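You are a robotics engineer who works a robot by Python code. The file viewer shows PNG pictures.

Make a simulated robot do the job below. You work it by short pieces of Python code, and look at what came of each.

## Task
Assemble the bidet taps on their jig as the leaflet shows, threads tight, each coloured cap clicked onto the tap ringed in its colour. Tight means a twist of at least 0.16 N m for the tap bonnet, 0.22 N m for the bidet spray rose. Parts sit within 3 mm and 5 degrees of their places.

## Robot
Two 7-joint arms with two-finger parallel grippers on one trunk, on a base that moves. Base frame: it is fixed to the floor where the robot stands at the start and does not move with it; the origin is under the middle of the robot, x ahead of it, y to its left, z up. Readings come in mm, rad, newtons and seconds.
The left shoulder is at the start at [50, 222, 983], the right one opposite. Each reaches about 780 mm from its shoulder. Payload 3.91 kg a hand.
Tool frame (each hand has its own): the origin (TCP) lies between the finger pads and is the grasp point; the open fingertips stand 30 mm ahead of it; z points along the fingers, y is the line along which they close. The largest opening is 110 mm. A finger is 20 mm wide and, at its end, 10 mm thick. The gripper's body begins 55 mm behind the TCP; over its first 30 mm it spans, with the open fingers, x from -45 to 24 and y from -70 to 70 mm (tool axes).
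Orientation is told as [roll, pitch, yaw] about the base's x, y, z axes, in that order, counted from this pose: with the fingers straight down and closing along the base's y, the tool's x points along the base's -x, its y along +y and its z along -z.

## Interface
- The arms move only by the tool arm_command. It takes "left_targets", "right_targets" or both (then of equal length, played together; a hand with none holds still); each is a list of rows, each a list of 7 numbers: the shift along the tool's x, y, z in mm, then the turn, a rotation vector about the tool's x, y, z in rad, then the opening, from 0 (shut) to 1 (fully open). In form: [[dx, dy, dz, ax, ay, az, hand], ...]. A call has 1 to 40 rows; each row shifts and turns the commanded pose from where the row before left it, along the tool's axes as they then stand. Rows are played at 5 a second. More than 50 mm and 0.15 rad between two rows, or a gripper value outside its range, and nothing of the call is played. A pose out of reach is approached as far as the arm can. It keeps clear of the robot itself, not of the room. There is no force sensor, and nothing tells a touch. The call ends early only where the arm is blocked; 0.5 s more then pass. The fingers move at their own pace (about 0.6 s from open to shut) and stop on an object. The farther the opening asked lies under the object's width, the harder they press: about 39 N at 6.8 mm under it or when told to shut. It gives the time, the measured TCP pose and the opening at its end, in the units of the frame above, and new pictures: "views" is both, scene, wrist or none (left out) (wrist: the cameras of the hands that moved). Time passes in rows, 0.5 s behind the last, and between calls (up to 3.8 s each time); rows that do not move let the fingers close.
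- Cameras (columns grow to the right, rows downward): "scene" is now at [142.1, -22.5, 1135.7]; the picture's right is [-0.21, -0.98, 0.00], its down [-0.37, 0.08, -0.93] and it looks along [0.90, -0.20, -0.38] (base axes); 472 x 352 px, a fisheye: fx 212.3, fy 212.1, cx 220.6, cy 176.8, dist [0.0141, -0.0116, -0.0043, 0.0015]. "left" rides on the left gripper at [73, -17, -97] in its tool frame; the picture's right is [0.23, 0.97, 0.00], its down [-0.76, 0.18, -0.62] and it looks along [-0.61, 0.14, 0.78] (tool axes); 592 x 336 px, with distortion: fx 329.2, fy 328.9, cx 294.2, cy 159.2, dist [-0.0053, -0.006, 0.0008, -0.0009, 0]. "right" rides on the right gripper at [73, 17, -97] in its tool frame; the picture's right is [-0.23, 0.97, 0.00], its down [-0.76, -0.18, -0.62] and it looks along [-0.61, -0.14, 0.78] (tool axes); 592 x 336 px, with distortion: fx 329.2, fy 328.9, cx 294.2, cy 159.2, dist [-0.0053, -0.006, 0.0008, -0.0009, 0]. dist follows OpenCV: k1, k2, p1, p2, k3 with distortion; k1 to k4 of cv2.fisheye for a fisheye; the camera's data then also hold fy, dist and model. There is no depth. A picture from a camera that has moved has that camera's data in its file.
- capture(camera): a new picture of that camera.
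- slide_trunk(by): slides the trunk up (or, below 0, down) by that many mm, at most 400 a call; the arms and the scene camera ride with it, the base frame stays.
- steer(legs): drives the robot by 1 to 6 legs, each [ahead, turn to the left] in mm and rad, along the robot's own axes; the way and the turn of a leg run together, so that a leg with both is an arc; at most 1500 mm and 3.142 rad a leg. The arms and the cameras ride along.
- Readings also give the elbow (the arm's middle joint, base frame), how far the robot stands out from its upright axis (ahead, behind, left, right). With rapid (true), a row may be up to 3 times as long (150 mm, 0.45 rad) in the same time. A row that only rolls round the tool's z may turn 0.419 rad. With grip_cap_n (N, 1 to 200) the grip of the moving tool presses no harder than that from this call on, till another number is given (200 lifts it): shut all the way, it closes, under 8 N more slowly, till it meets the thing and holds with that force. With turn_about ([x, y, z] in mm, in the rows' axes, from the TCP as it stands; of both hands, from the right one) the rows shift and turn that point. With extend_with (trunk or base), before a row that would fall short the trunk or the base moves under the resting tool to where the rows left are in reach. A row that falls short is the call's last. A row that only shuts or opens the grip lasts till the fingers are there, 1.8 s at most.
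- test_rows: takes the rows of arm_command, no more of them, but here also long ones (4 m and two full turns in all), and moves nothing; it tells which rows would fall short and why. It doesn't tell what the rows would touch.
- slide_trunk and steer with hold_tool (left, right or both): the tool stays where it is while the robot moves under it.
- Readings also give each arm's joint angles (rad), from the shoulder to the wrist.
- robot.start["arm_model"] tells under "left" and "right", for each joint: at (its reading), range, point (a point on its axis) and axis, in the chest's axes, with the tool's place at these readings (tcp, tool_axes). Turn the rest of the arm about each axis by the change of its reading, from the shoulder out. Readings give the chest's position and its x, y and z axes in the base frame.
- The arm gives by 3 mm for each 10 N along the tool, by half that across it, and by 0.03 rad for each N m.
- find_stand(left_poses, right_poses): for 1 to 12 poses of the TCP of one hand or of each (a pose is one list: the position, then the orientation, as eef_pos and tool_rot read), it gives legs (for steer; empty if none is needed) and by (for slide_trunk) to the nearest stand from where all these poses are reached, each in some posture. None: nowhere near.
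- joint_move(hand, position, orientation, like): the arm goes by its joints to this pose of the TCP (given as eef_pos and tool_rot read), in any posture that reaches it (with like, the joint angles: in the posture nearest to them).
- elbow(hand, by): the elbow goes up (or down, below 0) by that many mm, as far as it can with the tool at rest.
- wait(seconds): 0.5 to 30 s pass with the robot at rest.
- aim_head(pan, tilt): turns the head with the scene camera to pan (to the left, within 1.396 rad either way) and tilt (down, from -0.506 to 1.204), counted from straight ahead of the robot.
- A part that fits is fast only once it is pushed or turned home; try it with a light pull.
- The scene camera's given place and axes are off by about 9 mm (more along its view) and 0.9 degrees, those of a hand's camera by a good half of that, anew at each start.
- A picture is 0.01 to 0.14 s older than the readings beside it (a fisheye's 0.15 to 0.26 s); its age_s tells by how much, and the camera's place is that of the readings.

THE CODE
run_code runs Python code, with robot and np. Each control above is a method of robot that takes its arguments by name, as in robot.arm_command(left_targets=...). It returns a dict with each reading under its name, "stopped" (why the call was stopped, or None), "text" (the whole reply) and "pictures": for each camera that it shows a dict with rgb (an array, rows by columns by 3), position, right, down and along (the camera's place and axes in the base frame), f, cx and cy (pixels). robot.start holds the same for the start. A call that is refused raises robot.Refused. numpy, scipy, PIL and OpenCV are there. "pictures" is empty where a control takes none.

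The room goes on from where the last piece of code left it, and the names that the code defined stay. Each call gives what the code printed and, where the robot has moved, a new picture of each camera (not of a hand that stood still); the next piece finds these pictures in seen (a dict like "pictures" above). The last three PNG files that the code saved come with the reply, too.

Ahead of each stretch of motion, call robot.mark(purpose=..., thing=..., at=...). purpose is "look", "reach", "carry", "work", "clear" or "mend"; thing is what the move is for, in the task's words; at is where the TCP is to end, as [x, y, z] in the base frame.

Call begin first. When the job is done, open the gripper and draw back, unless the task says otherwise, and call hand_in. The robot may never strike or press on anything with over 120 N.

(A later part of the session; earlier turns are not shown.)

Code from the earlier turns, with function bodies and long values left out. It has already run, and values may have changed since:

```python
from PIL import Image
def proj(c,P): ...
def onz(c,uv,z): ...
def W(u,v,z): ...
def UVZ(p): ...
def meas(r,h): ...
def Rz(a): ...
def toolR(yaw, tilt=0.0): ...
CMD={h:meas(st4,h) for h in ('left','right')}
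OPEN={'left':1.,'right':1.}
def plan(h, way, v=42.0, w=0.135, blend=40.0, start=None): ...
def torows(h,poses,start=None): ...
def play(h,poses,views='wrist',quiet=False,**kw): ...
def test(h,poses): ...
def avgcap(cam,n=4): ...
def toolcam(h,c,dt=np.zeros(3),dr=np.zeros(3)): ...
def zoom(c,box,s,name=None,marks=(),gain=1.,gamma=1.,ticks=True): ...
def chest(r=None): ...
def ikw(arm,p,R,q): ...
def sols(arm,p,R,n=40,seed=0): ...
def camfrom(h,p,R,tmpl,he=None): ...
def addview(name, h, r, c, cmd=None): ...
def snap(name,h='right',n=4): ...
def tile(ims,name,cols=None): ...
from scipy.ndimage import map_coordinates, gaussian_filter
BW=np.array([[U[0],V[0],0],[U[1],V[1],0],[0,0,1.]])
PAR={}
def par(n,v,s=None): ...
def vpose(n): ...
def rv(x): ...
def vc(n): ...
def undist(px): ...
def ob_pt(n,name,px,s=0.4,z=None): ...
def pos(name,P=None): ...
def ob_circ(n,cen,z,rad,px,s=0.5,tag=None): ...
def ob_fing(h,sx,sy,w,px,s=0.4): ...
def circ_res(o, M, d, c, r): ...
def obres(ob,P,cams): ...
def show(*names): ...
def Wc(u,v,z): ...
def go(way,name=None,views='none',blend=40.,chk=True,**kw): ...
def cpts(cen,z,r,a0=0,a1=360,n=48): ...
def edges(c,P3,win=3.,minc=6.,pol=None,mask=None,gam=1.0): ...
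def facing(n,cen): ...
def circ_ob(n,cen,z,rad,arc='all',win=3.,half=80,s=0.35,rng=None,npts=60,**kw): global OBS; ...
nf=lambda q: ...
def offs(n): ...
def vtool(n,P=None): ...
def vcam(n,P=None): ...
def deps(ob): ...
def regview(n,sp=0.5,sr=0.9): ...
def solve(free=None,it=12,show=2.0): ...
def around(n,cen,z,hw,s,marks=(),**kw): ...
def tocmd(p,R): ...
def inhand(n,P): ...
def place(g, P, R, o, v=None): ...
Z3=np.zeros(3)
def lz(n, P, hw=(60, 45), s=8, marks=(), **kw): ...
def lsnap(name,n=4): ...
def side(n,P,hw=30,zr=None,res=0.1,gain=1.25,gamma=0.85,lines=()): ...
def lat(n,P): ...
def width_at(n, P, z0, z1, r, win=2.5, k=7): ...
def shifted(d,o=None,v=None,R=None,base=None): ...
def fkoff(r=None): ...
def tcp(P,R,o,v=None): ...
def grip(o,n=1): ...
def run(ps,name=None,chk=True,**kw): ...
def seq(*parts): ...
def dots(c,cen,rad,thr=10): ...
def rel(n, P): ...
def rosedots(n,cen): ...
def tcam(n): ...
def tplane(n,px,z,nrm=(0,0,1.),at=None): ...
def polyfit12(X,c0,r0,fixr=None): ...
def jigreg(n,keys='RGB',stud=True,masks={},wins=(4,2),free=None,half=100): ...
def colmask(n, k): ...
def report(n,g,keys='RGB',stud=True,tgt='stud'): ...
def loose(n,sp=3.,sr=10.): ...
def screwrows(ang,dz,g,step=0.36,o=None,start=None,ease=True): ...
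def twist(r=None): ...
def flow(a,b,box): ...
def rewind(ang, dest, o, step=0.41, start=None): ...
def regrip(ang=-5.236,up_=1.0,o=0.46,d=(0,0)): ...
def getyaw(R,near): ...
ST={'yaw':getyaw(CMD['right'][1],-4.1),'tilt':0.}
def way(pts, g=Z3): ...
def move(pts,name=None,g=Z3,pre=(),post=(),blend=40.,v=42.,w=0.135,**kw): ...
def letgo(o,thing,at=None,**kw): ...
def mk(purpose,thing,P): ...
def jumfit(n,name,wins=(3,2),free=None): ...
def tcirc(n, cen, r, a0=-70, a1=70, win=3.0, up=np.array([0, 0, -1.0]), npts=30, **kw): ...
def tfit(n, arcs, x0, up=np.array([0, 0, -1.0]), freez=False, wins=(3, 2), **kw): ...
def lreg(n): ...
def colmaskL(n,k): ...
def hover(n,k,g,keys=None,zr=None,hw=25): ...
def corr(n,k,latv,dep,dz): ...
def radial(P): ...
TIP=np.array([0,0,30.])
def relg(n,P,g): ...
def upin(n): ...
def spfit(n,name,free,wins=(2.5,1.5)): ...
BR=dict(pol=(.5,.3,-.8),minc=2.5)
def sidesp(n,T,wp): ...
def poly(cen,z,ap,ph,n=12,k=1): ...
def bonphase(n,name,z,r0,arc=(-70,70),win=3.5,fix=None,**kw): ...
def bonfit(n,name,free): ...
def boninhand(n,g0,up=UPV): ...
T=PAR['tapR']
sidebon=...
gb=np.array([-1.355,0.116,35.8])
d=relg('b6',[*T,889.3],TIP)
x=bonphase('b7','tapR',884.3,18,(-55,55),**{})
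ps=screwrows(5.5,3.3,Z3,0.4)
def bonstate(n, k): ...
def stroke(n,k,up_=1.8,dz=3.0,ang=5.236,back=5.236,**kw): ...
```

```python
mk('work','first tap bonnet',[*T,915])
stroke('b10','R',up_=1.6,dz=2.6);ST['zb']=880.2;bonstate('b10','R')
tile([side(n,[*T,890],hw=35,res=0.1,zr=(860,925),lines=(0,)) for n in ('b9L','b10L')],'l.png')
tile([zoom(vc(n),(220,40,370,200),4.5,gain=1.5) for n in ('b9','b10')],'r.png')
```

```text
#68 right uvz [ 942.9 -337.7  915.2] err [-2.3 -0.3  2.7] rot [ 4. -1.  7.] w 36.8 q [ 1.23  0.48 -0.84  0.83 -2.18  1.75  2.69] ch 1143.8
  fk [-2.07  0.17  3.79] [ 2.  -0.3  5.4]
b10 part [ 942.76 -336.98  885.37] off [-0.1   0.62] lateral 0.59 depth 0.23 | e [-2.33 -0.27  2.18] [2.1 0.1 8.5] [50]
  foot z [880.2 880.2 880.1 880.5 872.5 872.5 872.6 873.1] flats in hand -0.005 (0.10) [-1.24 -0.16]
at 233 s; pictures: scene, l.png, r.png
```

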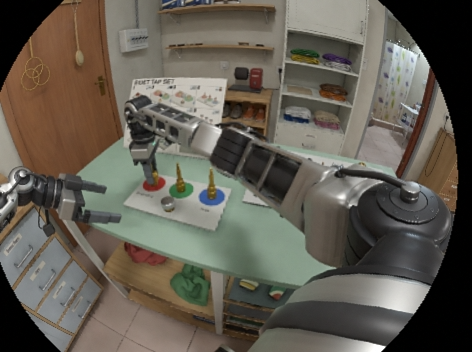

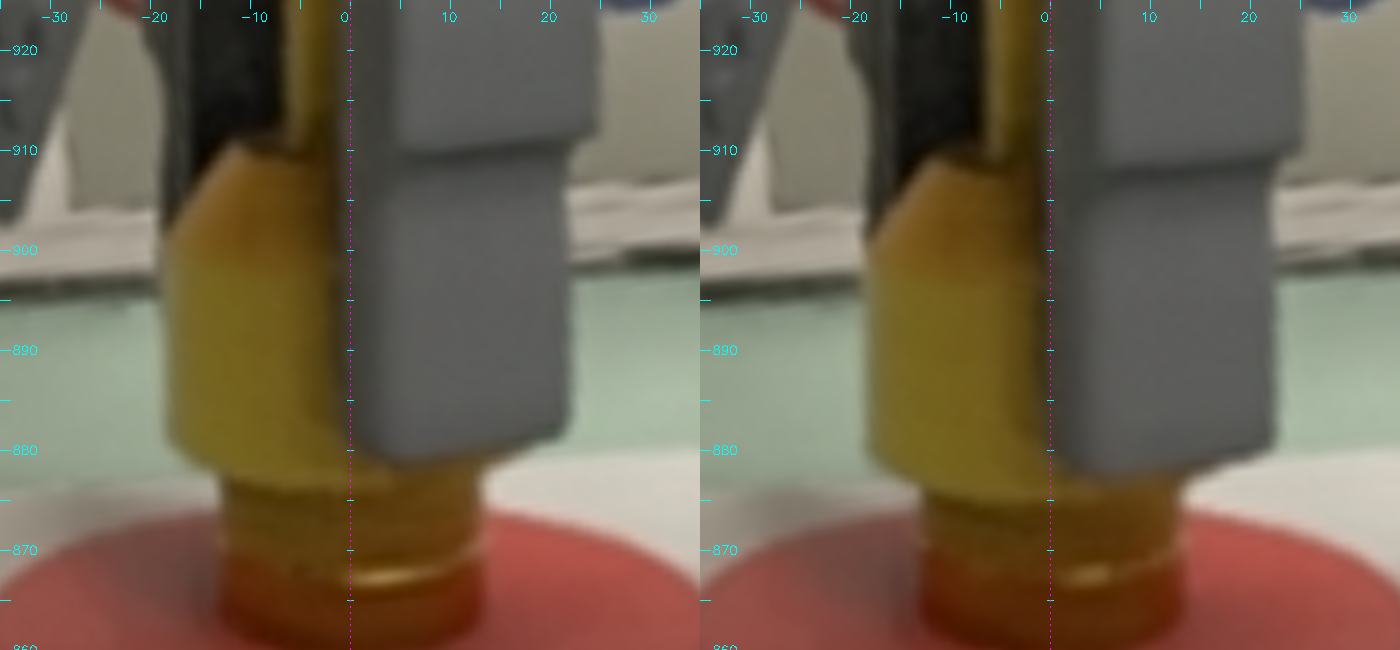

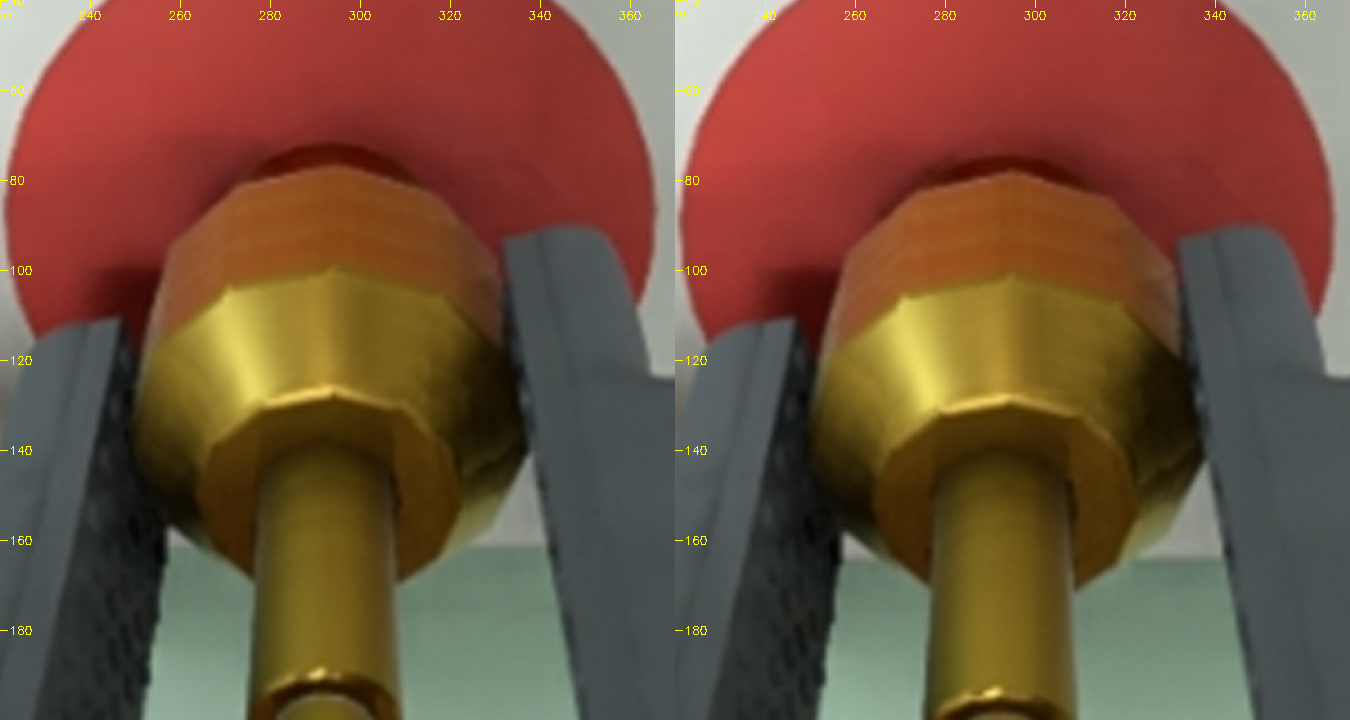

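```python
mk('work','first tap bonnet',[*T,914])
stroke('b11','R',up_=1.3,dz=1.5,ang=2.618+0.52);ST['zb']=879.5;ph=bonstate('b11','R')
tile([side(n,[*T,890],hw=35,res=0.1,zr=(860,925),lines=(0,)) for n in ('b10L','b11L')],'l.png')
tile([zoom(vc(n),(220,40,370,200),4.5,gain=1.5) for n in ('b10','b11')],'r.png')
```

```text
#69 right uvz [ 942.4 -338.5  914.4] err [-2.9 -1.1  2.1] rot [-1.  5. -2.] w 37.8 q [ 1.3   0.52 -1.04  0.83 -2.01  1.68  0.62] ch 1144.3
  fk [-3.06 -0.    3.15] [-0.2  4.1 -2.1]
b11 part [ 942.8  -337.69  884.19] off [-0.07 -0.09] lateral -0.10 depth 0.05 | e [-2.3  -0.96  1.2 ] [-0.6  2.1  2.1] [49, 43, 32]
  foot z [873.6 881.5 879.6 879.9 872.6 872.8 872.7 873.3] flats in hand -0.254 (0.07) [-0.3  -0.25]
at 240 s; pictures: scene, right, l.png, r.png
```

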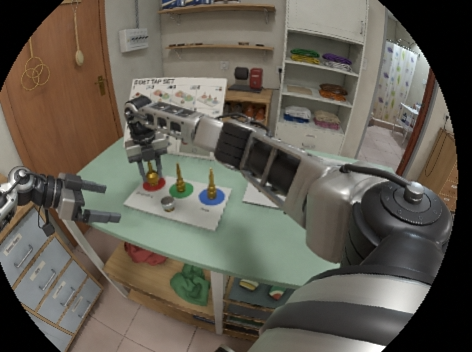

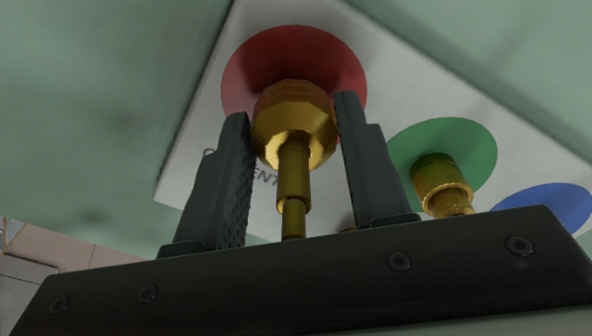

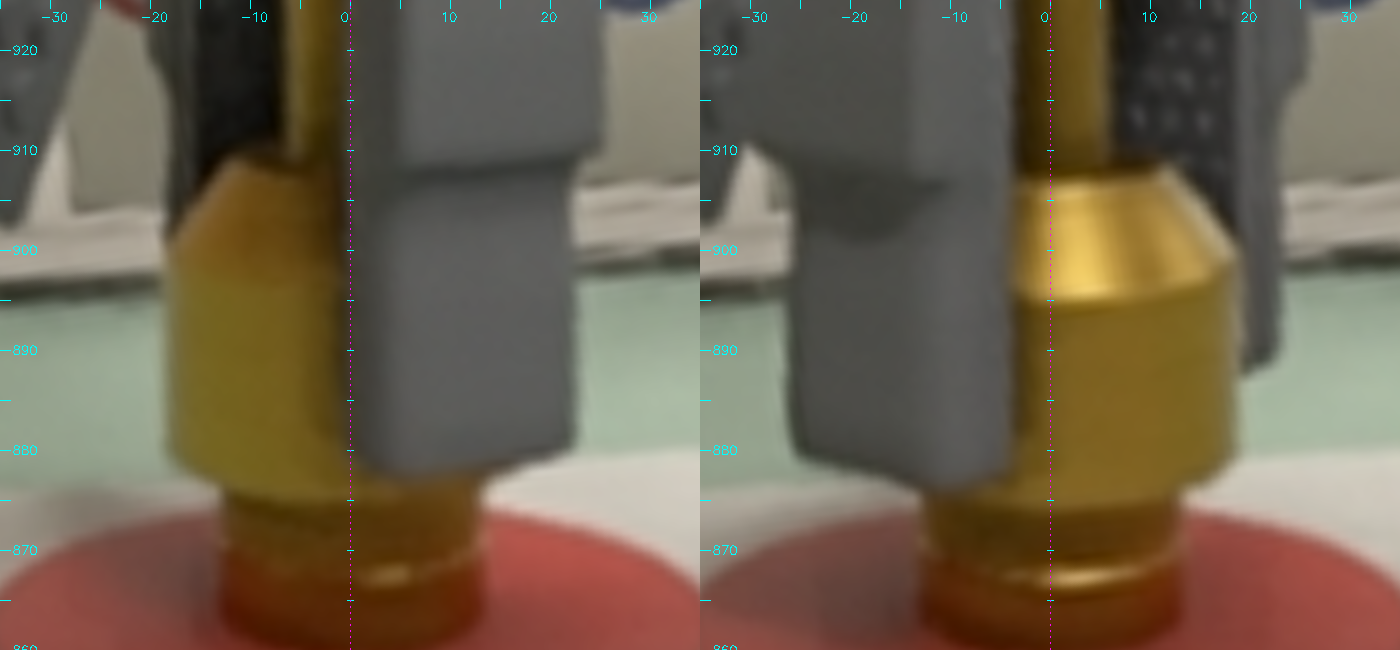

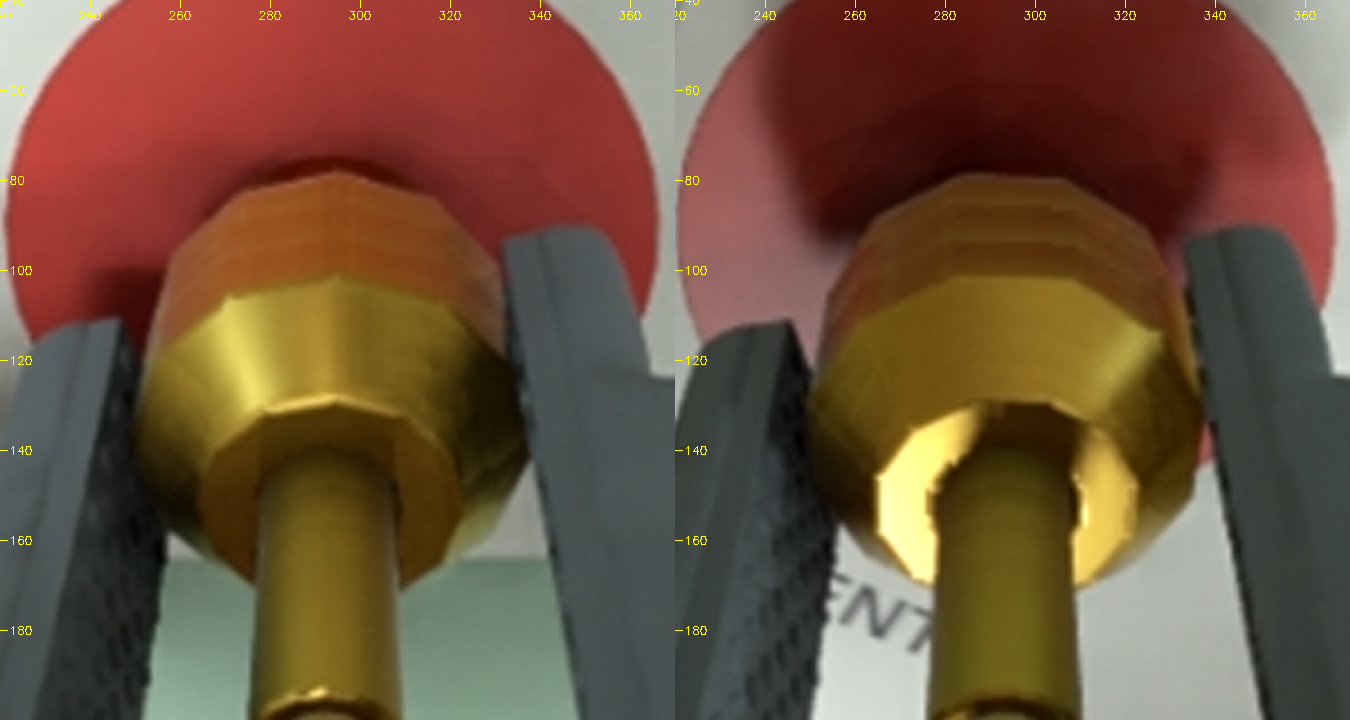

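```python
def finaltwist(n,k,a=0.035):
    p,R=CMD['right'];t0=twist();r=run([(p,R,0.0),(p,R@Rz(a/2),0.0),(p,R@Rz(a),0.0)],n,grip_cap_n=39);ST['yaw']-=a;print('  twist before',t0,'after',twist());hover(n,k,TIP);return bonstate(n,k)
ST['zb']=879.6;finaltwist('b12','R')
P=PAR['bonB'];print(radial(P),radial(PAR['bonA']))
print('bonA',bonphase('j12','bonA',876.5,18,(100,260)),bonphase('j11','bonB',876.5,18,(120,240)))
```

```text
#70 right uvz [ 942.5 -338.3  914.4] err [-2.7 -1.   2.1] rot [-1.  4. -8.] w 37.2 q [ 1.29  0.52 -1.04  0.83 -2.01  1.68  0.65] ch 1144.0
  twist before [-0.2  4.1 -2.1] after [ 0.   4.5 -8.4]
b12 part [ 942.89 -337.55  884.07] off [0.02 0.05] lateral 0.05 depth -0.01 | e [-2.22 -0.83  1.08] [-0.4  1.6 -5.1] [47, 45, 27]
  foot z [880.7 879.7 879.6 872.5 872.7 872.9 872.8 879.6] flats in hand 0.248 (0.07) [-0.02 -0.29]
(np.float64(-3.512240802280156), np.float64(655.7269612047677)) (np.float64(-3.660186562412872), np.float64(647.5659065177962))
bonA (array([687.401, 439.489,  18.21 ,  -0.155]), np.float64(0.020577385767245104)) (array([638.179, 354.505,  17.343,   0.174]), np.float64(0.1622175665959702))
at 241 s; pictures: scene
```

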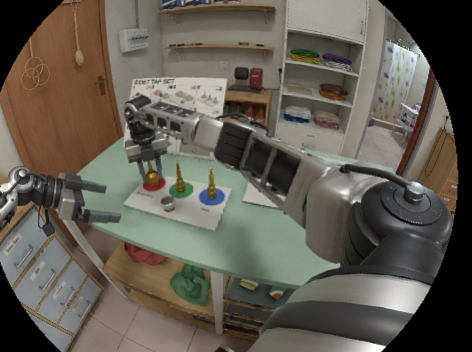

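```python
print(ST);letgo(0.45,'first tap bonnet');P=PAR['bonA'];mk('reach','second tap bonnet',[*P,892])
GB=np.array([0,0,23.])   # middle of the pads' contact on the flats
r=move([(('d',[0,0,110]),None,None,None),([P[0]+25,P[1]-20,975],-3.82,-0.42,0.48),([*P,897],None,None,None,25)],'b13',g=GB,blend=[22,45])
lsnap('b13L');Image.fromarray(side('b13L',[*PAR['tapR'],890],hw=30,res=0.12,zr=(860,970),lines=(0,))).save('l.png')
if r:
    regview('b13',1.2,2.5);e=bonfit('b13','bonA',['e_b13','bonA']);print(PAR['e_b13'],PAR['bonA'],relg('b13',[*P,870],GB),bonphase('b13','bonA',876.5,18,(100,260)))
    c=vc('b13');zoom(c,(190,30,400,180),6,'r.png',gain=1.3,marks=e+[(proj(c,poly(P,876.5,17.95,-0.155,k=3)),(0,255,255))]);
```

```text
{'yaw': -2.4370000000000003, 'tilt': 0, 'next': (1.0, 0), 'zb': 879.6}
#72 right uvz [697.  433.7 918.6] err [0.2 0.3 0.5] rot [ 4. -2.  2.] w 52.2 q [ 1.6   1.99 -1.84  0.73 -1.64  1.05  0.64] ch 1146.0
   rows 26 fk [1.21 0.85 0.51]
  res c b13 bonA rbh 1.27 [0.6 0.7 0.8]
  res c b13 bonA rbh 1.0 [-0.1  0.3  0.2]
[ 1.935 -0.682  0.086  0.979 -1.553  2.698] [687.843 439.43 ] [ -2.094   0.082 -27.072] (array([687.386, 439.108,  18.287,  -0.16 ]), np.float64(0.045348075049858494))
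at 247 s; pictures: scene, right, l.png, r.png
```

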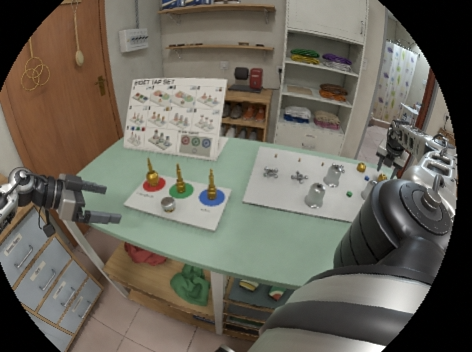

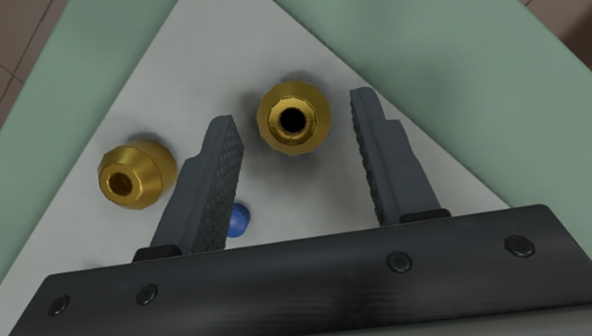

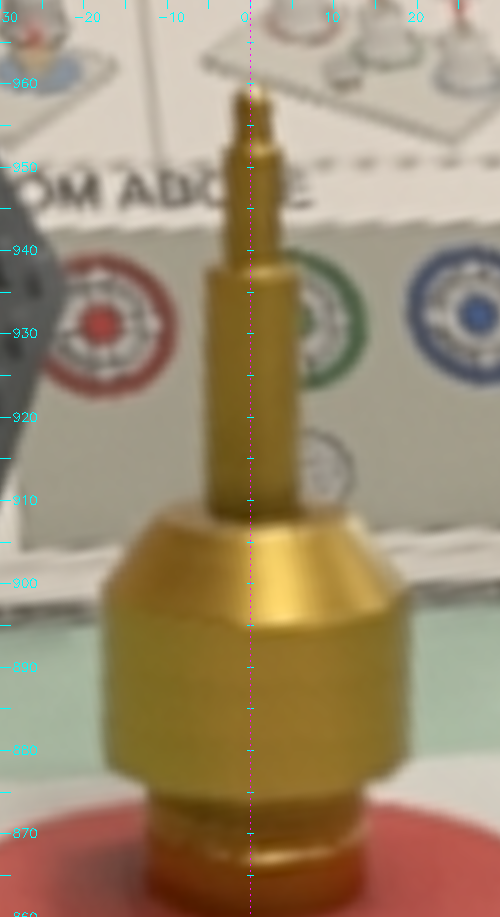

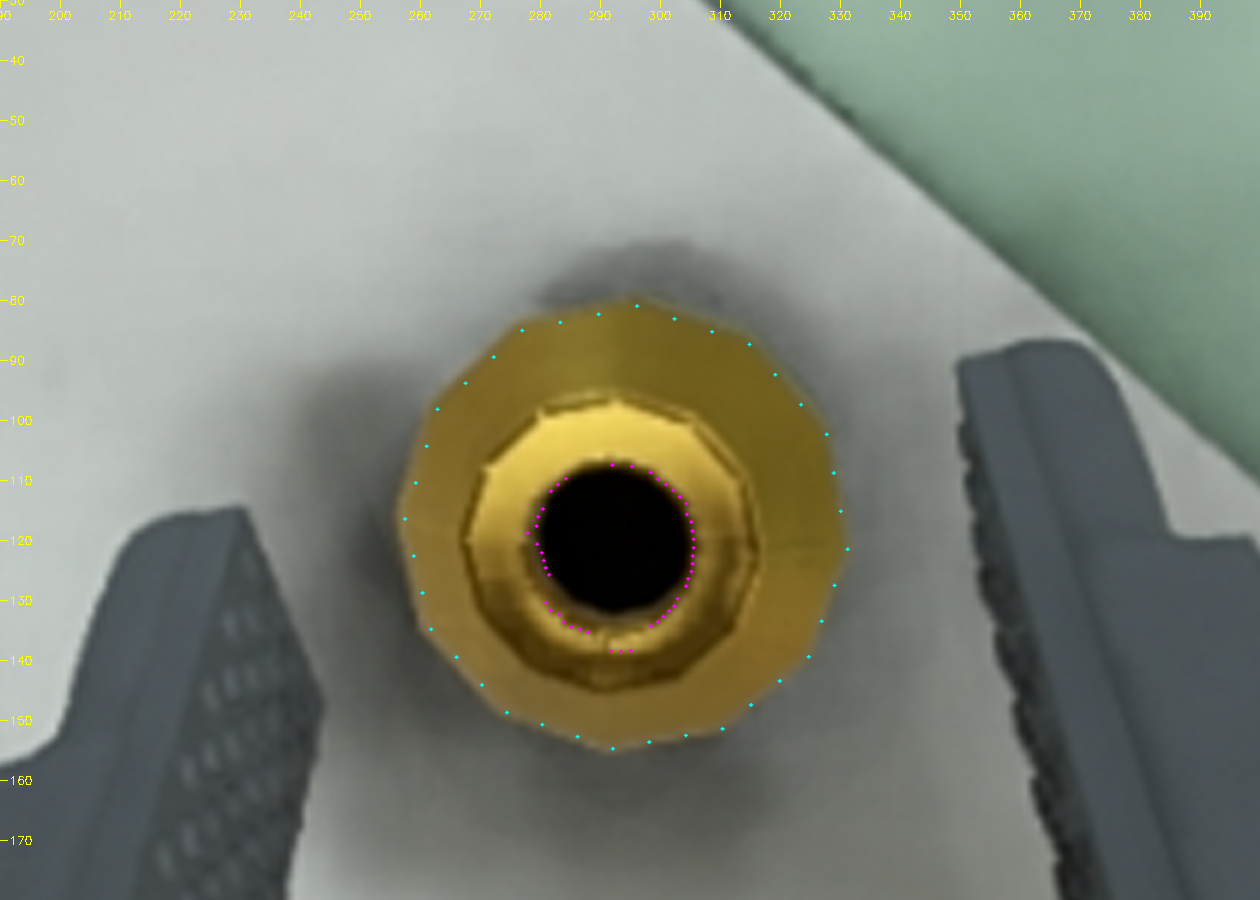

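```python
def bonpoly(n,g0,up,hs=20.):
    e1=np.array([1.,0,0]);e1=e1-up*(e1@up);e1/=np.linalg.norm(e1);e2=np.cross(e1,up);g=np.array(g0,float)
    for win in (5,3):
        C=g+hs*up;e=np.r_[tcirc(n,C,18.4,-55,55,win,up,**BR),tcirc(n,C,18.4,125,225,win,up,**BR)];X=tplane(n,e,0,up,C)-C
        x,res=polyfit12(np.c_[X@e1,X@e2],(0,0),18.1);g=g+x[0]*e1+x[1]*e2
    print('  bonnet in hand',g.round(2),'apothem %.2f res %.2f'%(x[2],res));return g,e
d=relg('b13',[687.4,439.1,870.2],GB)
r=move([(('d',d*[0.8,0.8,1]),None,None,0.42,15)],'b14',post=(0.0,),grip_cap_n=20)
up2=upin('b13');gb,e=bonpoly('b14',GB-12.8*up2,up2)
zoom(vc('b14'),(220,70,370,200),5,'r.png',gain=1.5,marks=[e]);
T=PAR['tapG'];mk('carry','second tap bonnet',[*T,925]);B=np.array([2.0,0.5])
if r['right_width']>33:
    r=move([(('d',[0,0,125]),None,None,None),([*(T+B),990],-3.1,None,None),([*(T+B),966],None,None,None,15)],'b15',g=gb,blend=[55,12])
    wp,ed=hover('b15','G',gb);sidebon('b15',T,wp)
    Image.fromarray(side('b15L',[*T,890],hw=35,res=0.1,zr=(925,1005),lines=(0,))).save('l.png')
```

```text
#73 right uvz [694.8 432.9 892.8] err [ 0.1 -0.3  1.6] rot [1. 1. 3.] w 36.9 q [ 1.68  1.96 -1.98  0.68 -1.6   0.99  0.63] ch 1145.9
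   rows 4 fk [ 0.99 -0.62  2.09]
  bonnet in hand [-4.05  0.2  35.21] apothem 18.03 res 0.04
#74 right uvz [ 955.1 -242.9 1000.9] err [-1.1 -0.   1.7] rot [-2.  2. 11.] w 36.9 q [ 1.52  0.92 -1.38  1.67 -2.01  1.82  1.78] ch 1139.8
   rows 23 fk [-1.38 -0.71  1.21]
b15 part [ 944.63 -243.44  966.72] off [ 1.28 -0.64] lateral 0.04 depth -1.43 | e [-0.7  -1.19  0.72] [-3.2  0.7 13.2] [47, 43, 75]
side: body (np.float64(0.11), np.float64(13.16)) shaft (np.float64(0.75), np.float64(5.7)) bonnet foot (np.float64(1.33), np.float64(18.49))
at 255 s; pictures: scene, right, r.png, l.png
```

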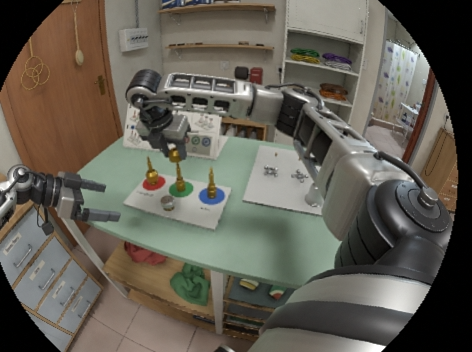

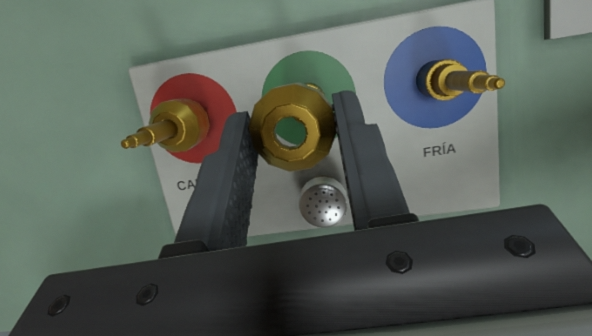

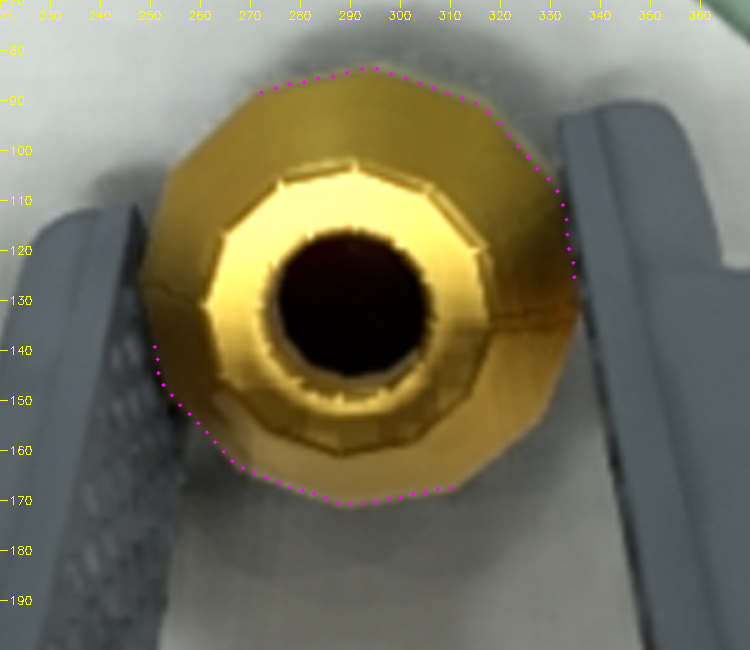

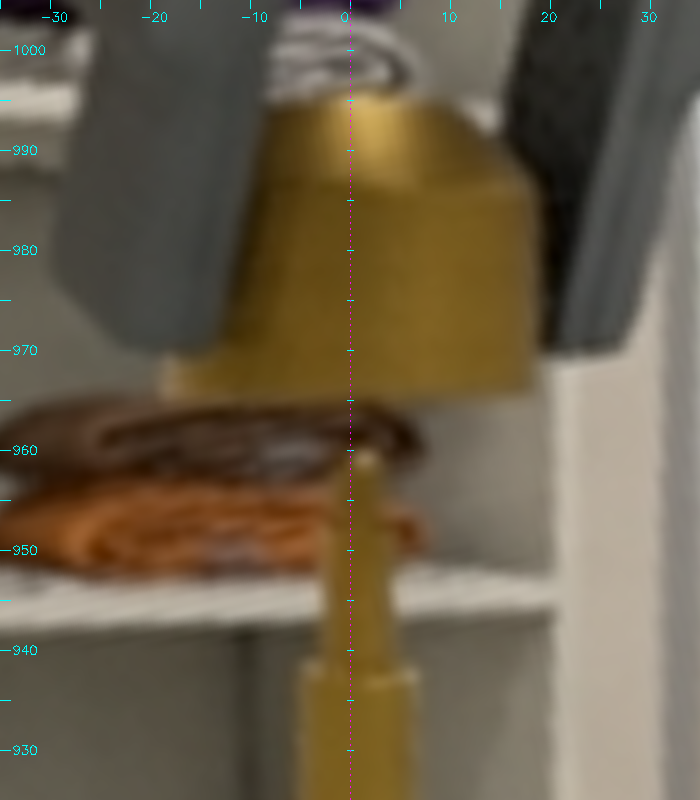

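```python
r=move([(corr('b15','G',-0.3,-1.4,-8),None,None,None,8),(('d',[0,0,-39]),None,None,None,14)],'b16',blend=3)
wp,ed=hover('b16','G',gb)
Image.fromarray(side('b16L',[*T,890],hw=35,res=0.12,zr=(885,965),lines=(0,))).save('l.png')
zoom(vc('b16'),(220,60,370,200),5,'r.png',gain=1.5);
```

```text
#75 right uvz [ 954.3 -241.2  953.3] err [-0.8  0.7  1.1] rot [-2.  2. 10.] w 36.9 q [ 1.42  0.94 -1.41  1.68 -2.06  1.73  1.81] ch 1139.8
   rows 5 fk [-1.05  0.96  0.24]
b16 part [ 942.25 -241.03  919.89] off [-1.1   1.77] lateral 1.04 depth 1.80 | e [-1.92  0.34  0.88] [-3.5  1.  13.5] [53, 50, 75]
at 256 s; pictures: scene, right, l.png, r.png
```

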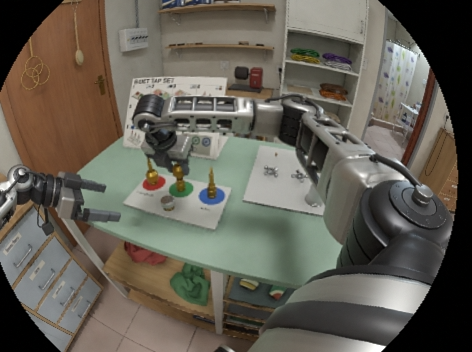

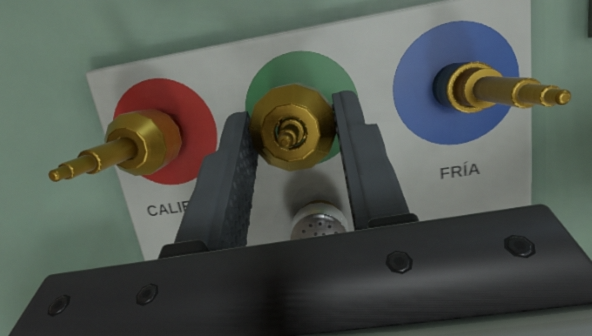

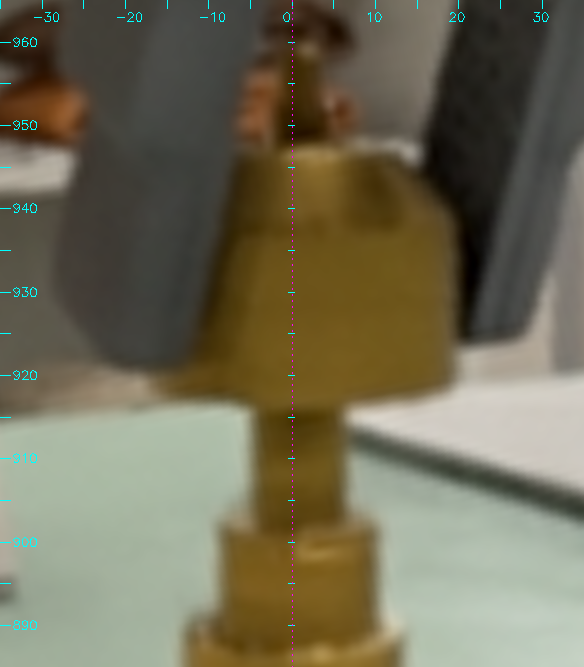

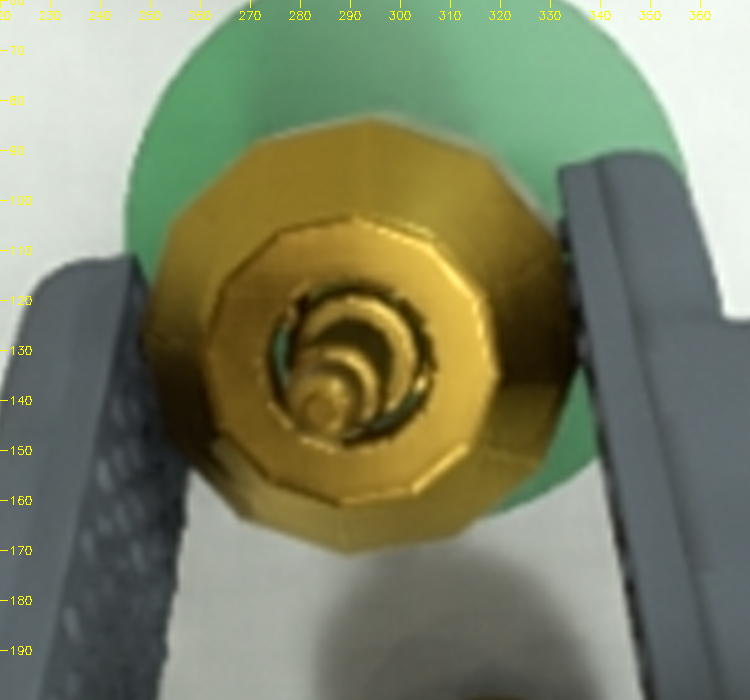

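```python
a=side('b16L',[*T,920],hw=40,zr=(860,985),res=0.2,lines=(0,))
b=zoom(vc('b16'),(130,30,430,330),2.08,gain=1.3)
tile([a,b],'/tmp/a.png')
print(UVZ(CMD['right'][0]),OPEN['right'])
```

```text
[ 955.1   -241.963  952.228] 0.0
at 256 s; pictures: a.png
```

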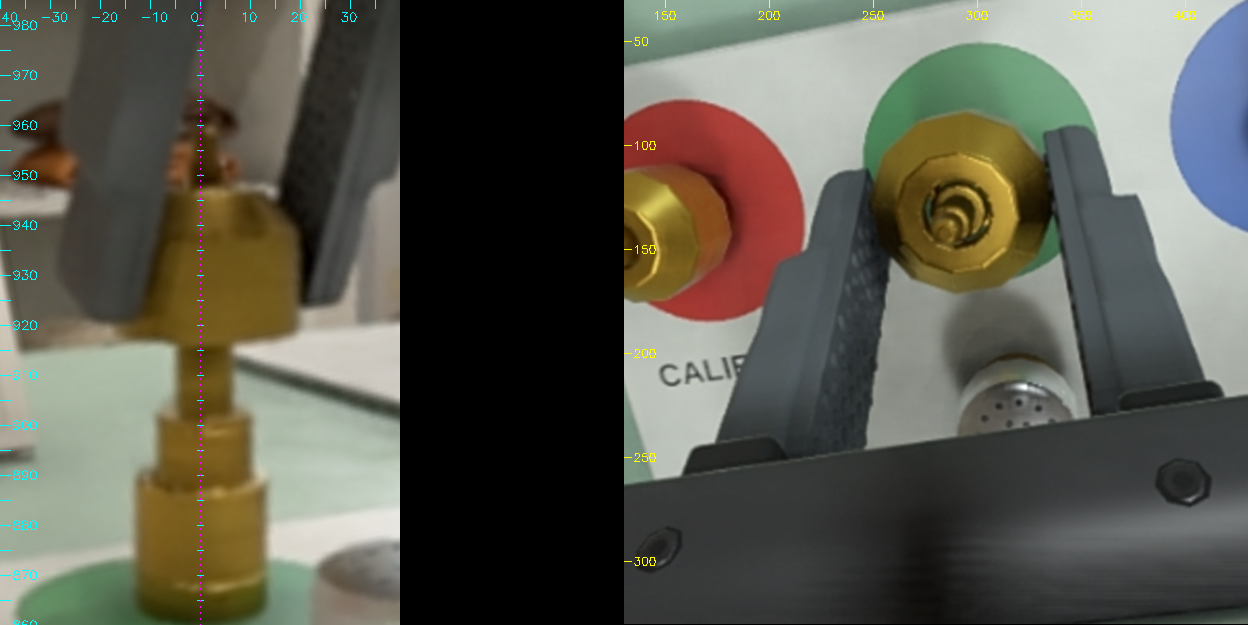

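```python
mk('carry','tap bonnet',[T[0]+12,T[1],927])
r=move([(corr('b16','G',0.5,1.7,-2.0),None,None,None,3.)],'b17',grip_cap_n=20)
wp,ed=hover('b17','G',gb)
a=side('b17L',[*T,920],hw=40,zr=(860,985),res=0.2,lines=(0,))
b=zoom(vc('b17'),(230,80,350,200),5.2,gain=1.3)
tile([a,b],'/tmp/a.png')
```

```text
#76 right uvz [ 954.5 -243.2  951.7] err [-1.8  0.   1.5] rot [-2.  2. 11.] w 36.9 q [ 1.42  0.93 -1.42  1.68 -2.06  1.73  1.81] ch 1139.7
   rows 1 fk [-1.67  0.21  1.44]
b17 part [ 943.93 -242.28  918.51] off [0.59 0.53] lateral 0.74 depth -0.27 | e [-1.51  0.33  1.5 ] [-3.7  0.8 13.5] [53, 49, 75]
at 256 s; pictures: scene, a.png
```

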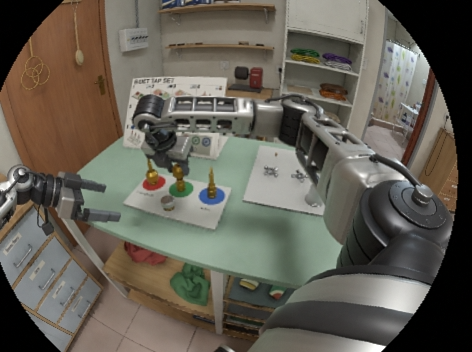

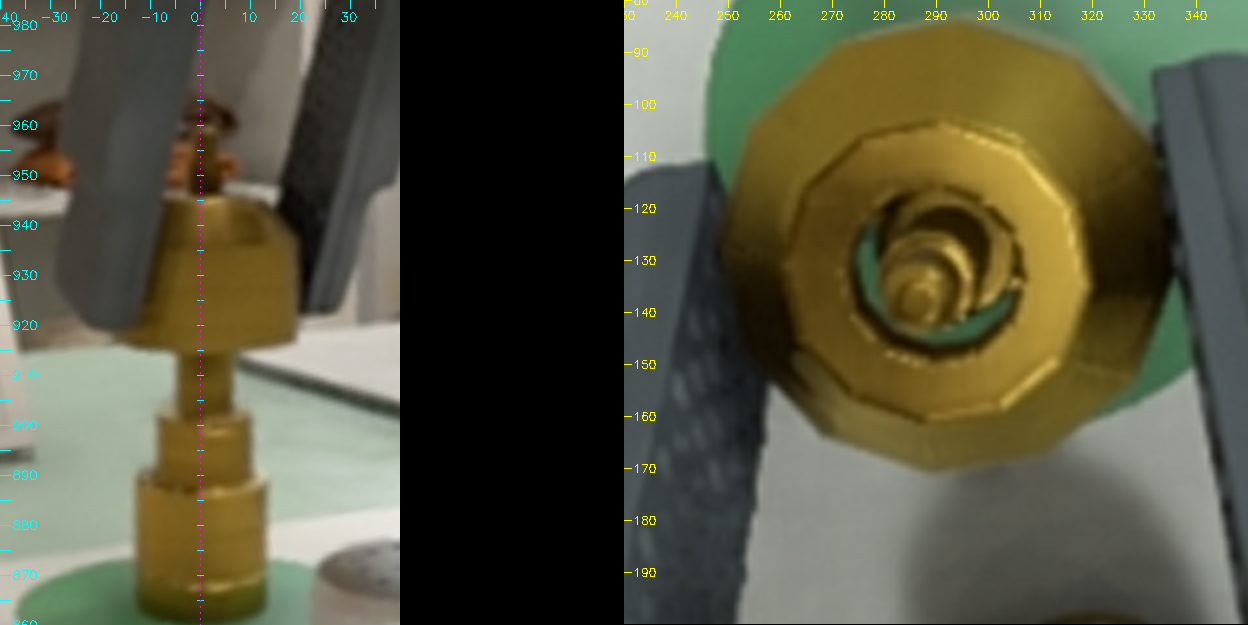

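```python
mk('carry','tap bonnet',[T[0]+12,T[1],925])
r=move([(('d',[0,0,-25.5]),None,None,None,8.)],'b18',grip_cap_n=20)
wp,ed=hover('b18','G',gb)
a=side('b18L',[*T,920],hw=40,zr=(860,985),res=0.2,lines=(0,))
b=zoom(vc('b18'),(230,80,350,200),5.2,gain=1.3)
tile([a,b],'/tmp/a.png')
```

```text
#77 right uvz [ 954.2 -242.9  939.3] err [-2.2  0.4 14.6] rot [ 4. 26. 15.] w 36.9 q [ 1.39  0.92 -1.43  1.68 -2.1   1.7   1.83] ch 1139.4
   rows 4 fk [ 0.39 -0.42 11.22]
  res g b18 None  8.23 [ 0.2 -0.5 -4. ]
  res c b18 tapR rdisc 0.79 [1.2 0.9 0.5]
  res c b18 tapG rdisc 0.62 [-5.4 -4.1 -3.1]
  res g b18 None  7.91 [-0.3 -0.8 -1.5]
b18 part [ 943.46 -244.06  904.03] off [ 0.11 -1.26] lateral -1.06 depth -0.69 | e [-1.92 -1.24 12.51] [ 0.7  2.  17.6] [23, 35, 58]
at 258 s; pictures: scene, right, a.png
```

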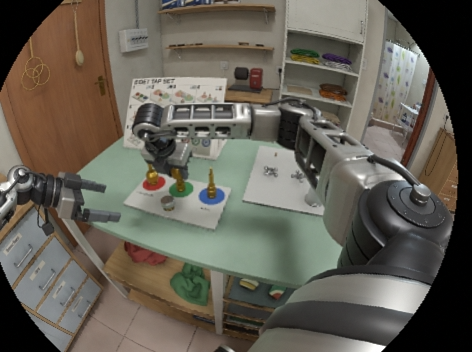

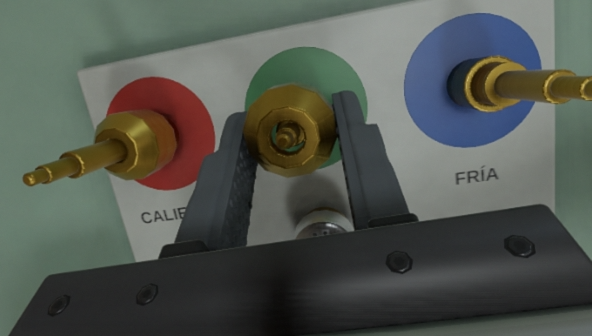

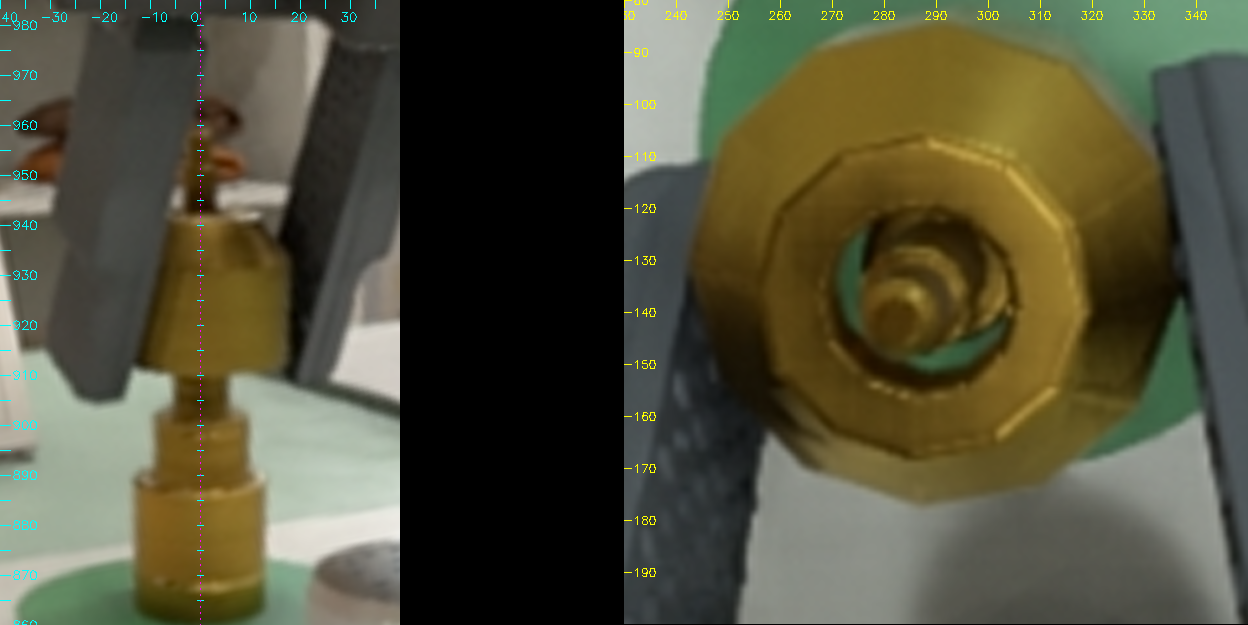

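```python
mk('mend','tap bonnet',[953,-242.5,940])
r=move([(('d',[0,0,9.]),None,None,None,9.),(('d',[-1.6,0.6,5.5]),None,None,None,4.)],'b19',grip_cap_n=20,blend=3.)
wp,ed=hover('b19','G',gb)
a=side('b19L',[*T,920],hw=40,zr=(860,985),res=0.2,lines=(0,))
b=zoom(vc('b19'),(250,100,330,180),7.8,gain=1.4)
tile([a,b],'/tmp/a.png')
```

```text
#78 right uvz [ 952.1 -243.7  938.5] err [-2.7 -1.1 -0.7] rot [-3.  7.  4.] w 36.9 q [ 1.4   0.93 -1.42  1.67 -2.08  1.7   1.81] ch 1140.0
   rows 3 fk [-1.07  0.57  0.06]
b19 part [ 942.77 -241.63  905.21] off [-0.58  1.17] lateral 0.76 depth 1.06 | e [-0.97  0.34 -0.83] [-4.7  3.6  7.6] [58, 47, 75]
at 259 s; pictures: scene, a.png
```

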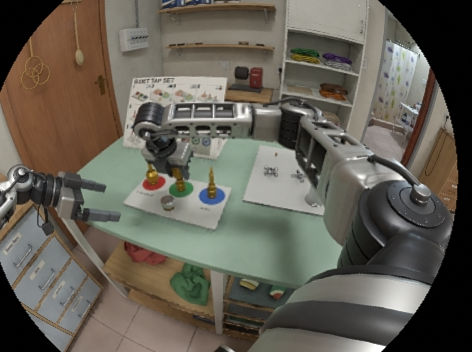

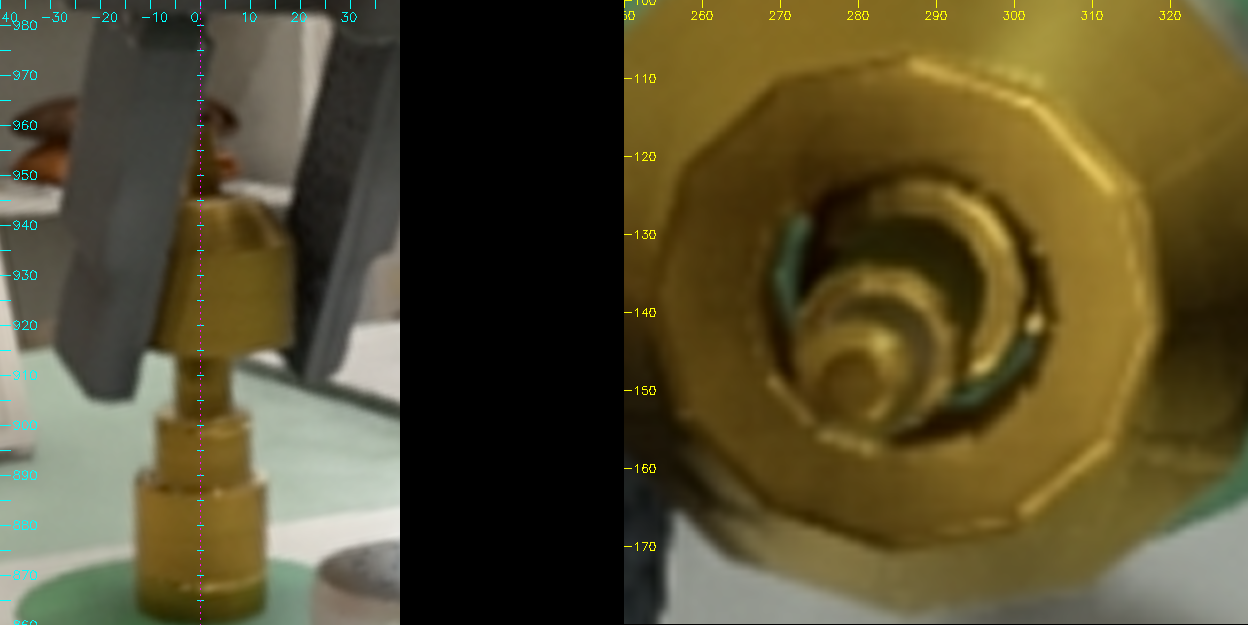

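```python
c=vc('b19');print(BW.T@c['position'])
b=zoom(c,(264,117,310,163),14,gain=1.7,gamma=0.75)
b2=zoom(c,(230,80,345,195),5.6,gain=1.4,gamma=0.85)
tile([b,b2],'/tmp/a.png')
for z in (938,945,952.3,959.5): print(z,proj(c,W(*T,z)).round(1))
```

```text
[ 922.329 -224.629 1061.303]
938 [285.6 136. ]
945 [283.4 139.6]
952.3 [280.8 143.9]
959.5 [278.  148.6]
at 259 s; pictures: a.png
```

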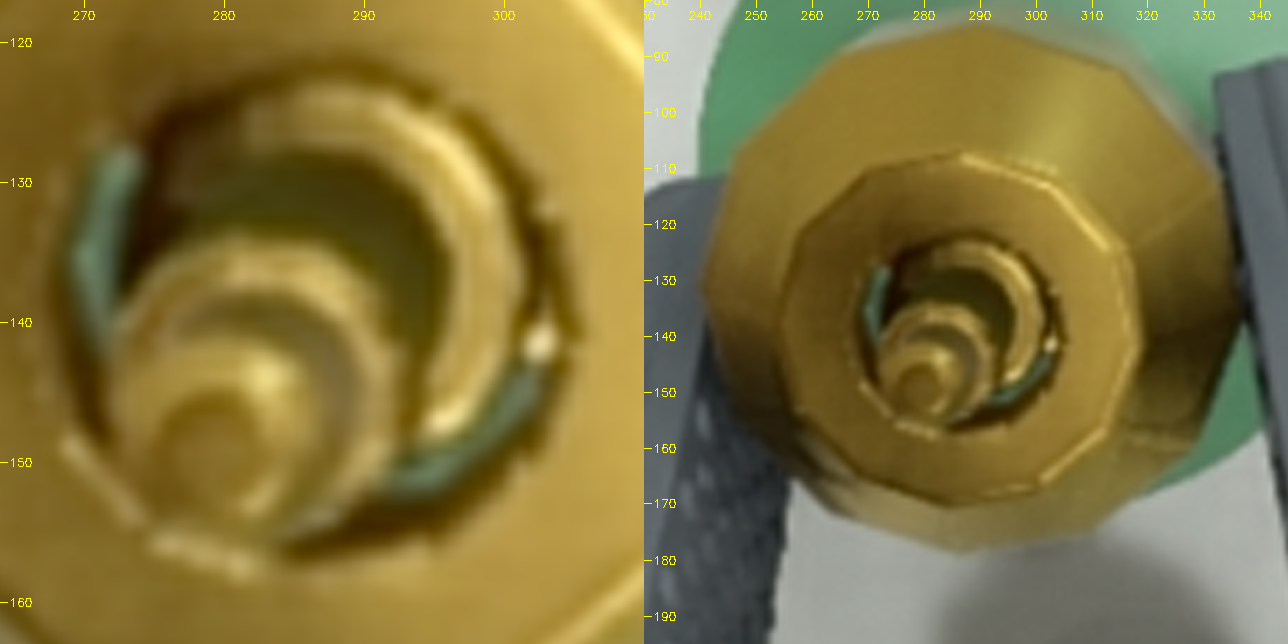

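```python
c=vc('b19');ax=UVZ(onz(c,np.array([286.8,137.0]),938.));ht=UVZ(onz(c,np.array([286.4,139.5]),945.));print(ax,ht,UVZ(onz(c,np.array([288.3,131.5]),936.)))
hm=ht+np.array([-0.35,-0.1,-3.5]);gh=inhand('b19',hm);print('mid bore',hm,gh)
def turn_about(g,dt,d=(0,0,0),dy=0.):
    # new commanded pose: tool point g shifts by d (room axes), yaw and tilt change by dy, dt
    p,R=CMD['right'];c=p+R@g+BW@np.array(d,float);Q=tocmd(p,toolR(ST['yaw']+dy,ST['tilt']+dt))[1]@tocmd(p,toolR(ST['yaw'],ST['tilt']))[1].T@R
    return (c-Q@g,Q,OPEN['right'])
d=np.r_[ax[:2]-hm[:2],0.];print(d)
ps=seq([turn_about(gh,0.1,d)]);print(len(ps))
mk('mend','tap bonnet',UVZ(ps[-1][0]))
r=run(ps,'b20',grip_cap_n=20);ST['tilt']+=0.1;print(fkoff())
wp,ed=hover('b20','G',gh)
a=side('b20L',[*T,920],hw=40,zr=(860,985),res=0.2,lines=(0,))
b2=zoom(vc('b20'),(230,80,345,195),5.6,gain=1.4,gamma=0.85)
tile([a,b2],'/tmp/a.png')
```

```text
[ 943.809 -242.425  938.   ] [ 943.474 -241.721  945.   ] [ 942.112 -241.753  936.   ]
mid bore [ 943.124 -241.821  941.5  ] [10.544  0.043  1.983]
[ 0.685 -0.604  0.   ]
3
#79 right uvz [ 954.  -244.1  939.7] err [-1.7 -0.9 -0.6] rot [2. 3. 5.] w 36.9 q [ 1.39  0.94 -1.38  1.63 -1.99  1.68  1.76] ch 1140.0
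[-1.89  0.82  0.06]
b20 part [ 943.39 -242.91  942.24] off [ 0.05 -0.11] lateral -0.07 depth -0.09 | e [-1.38 -0.15 -0.07] [-1.4  1.5  8.6] [65, 50, 64]
at 260 s; pictures: scene, right, a.png
```

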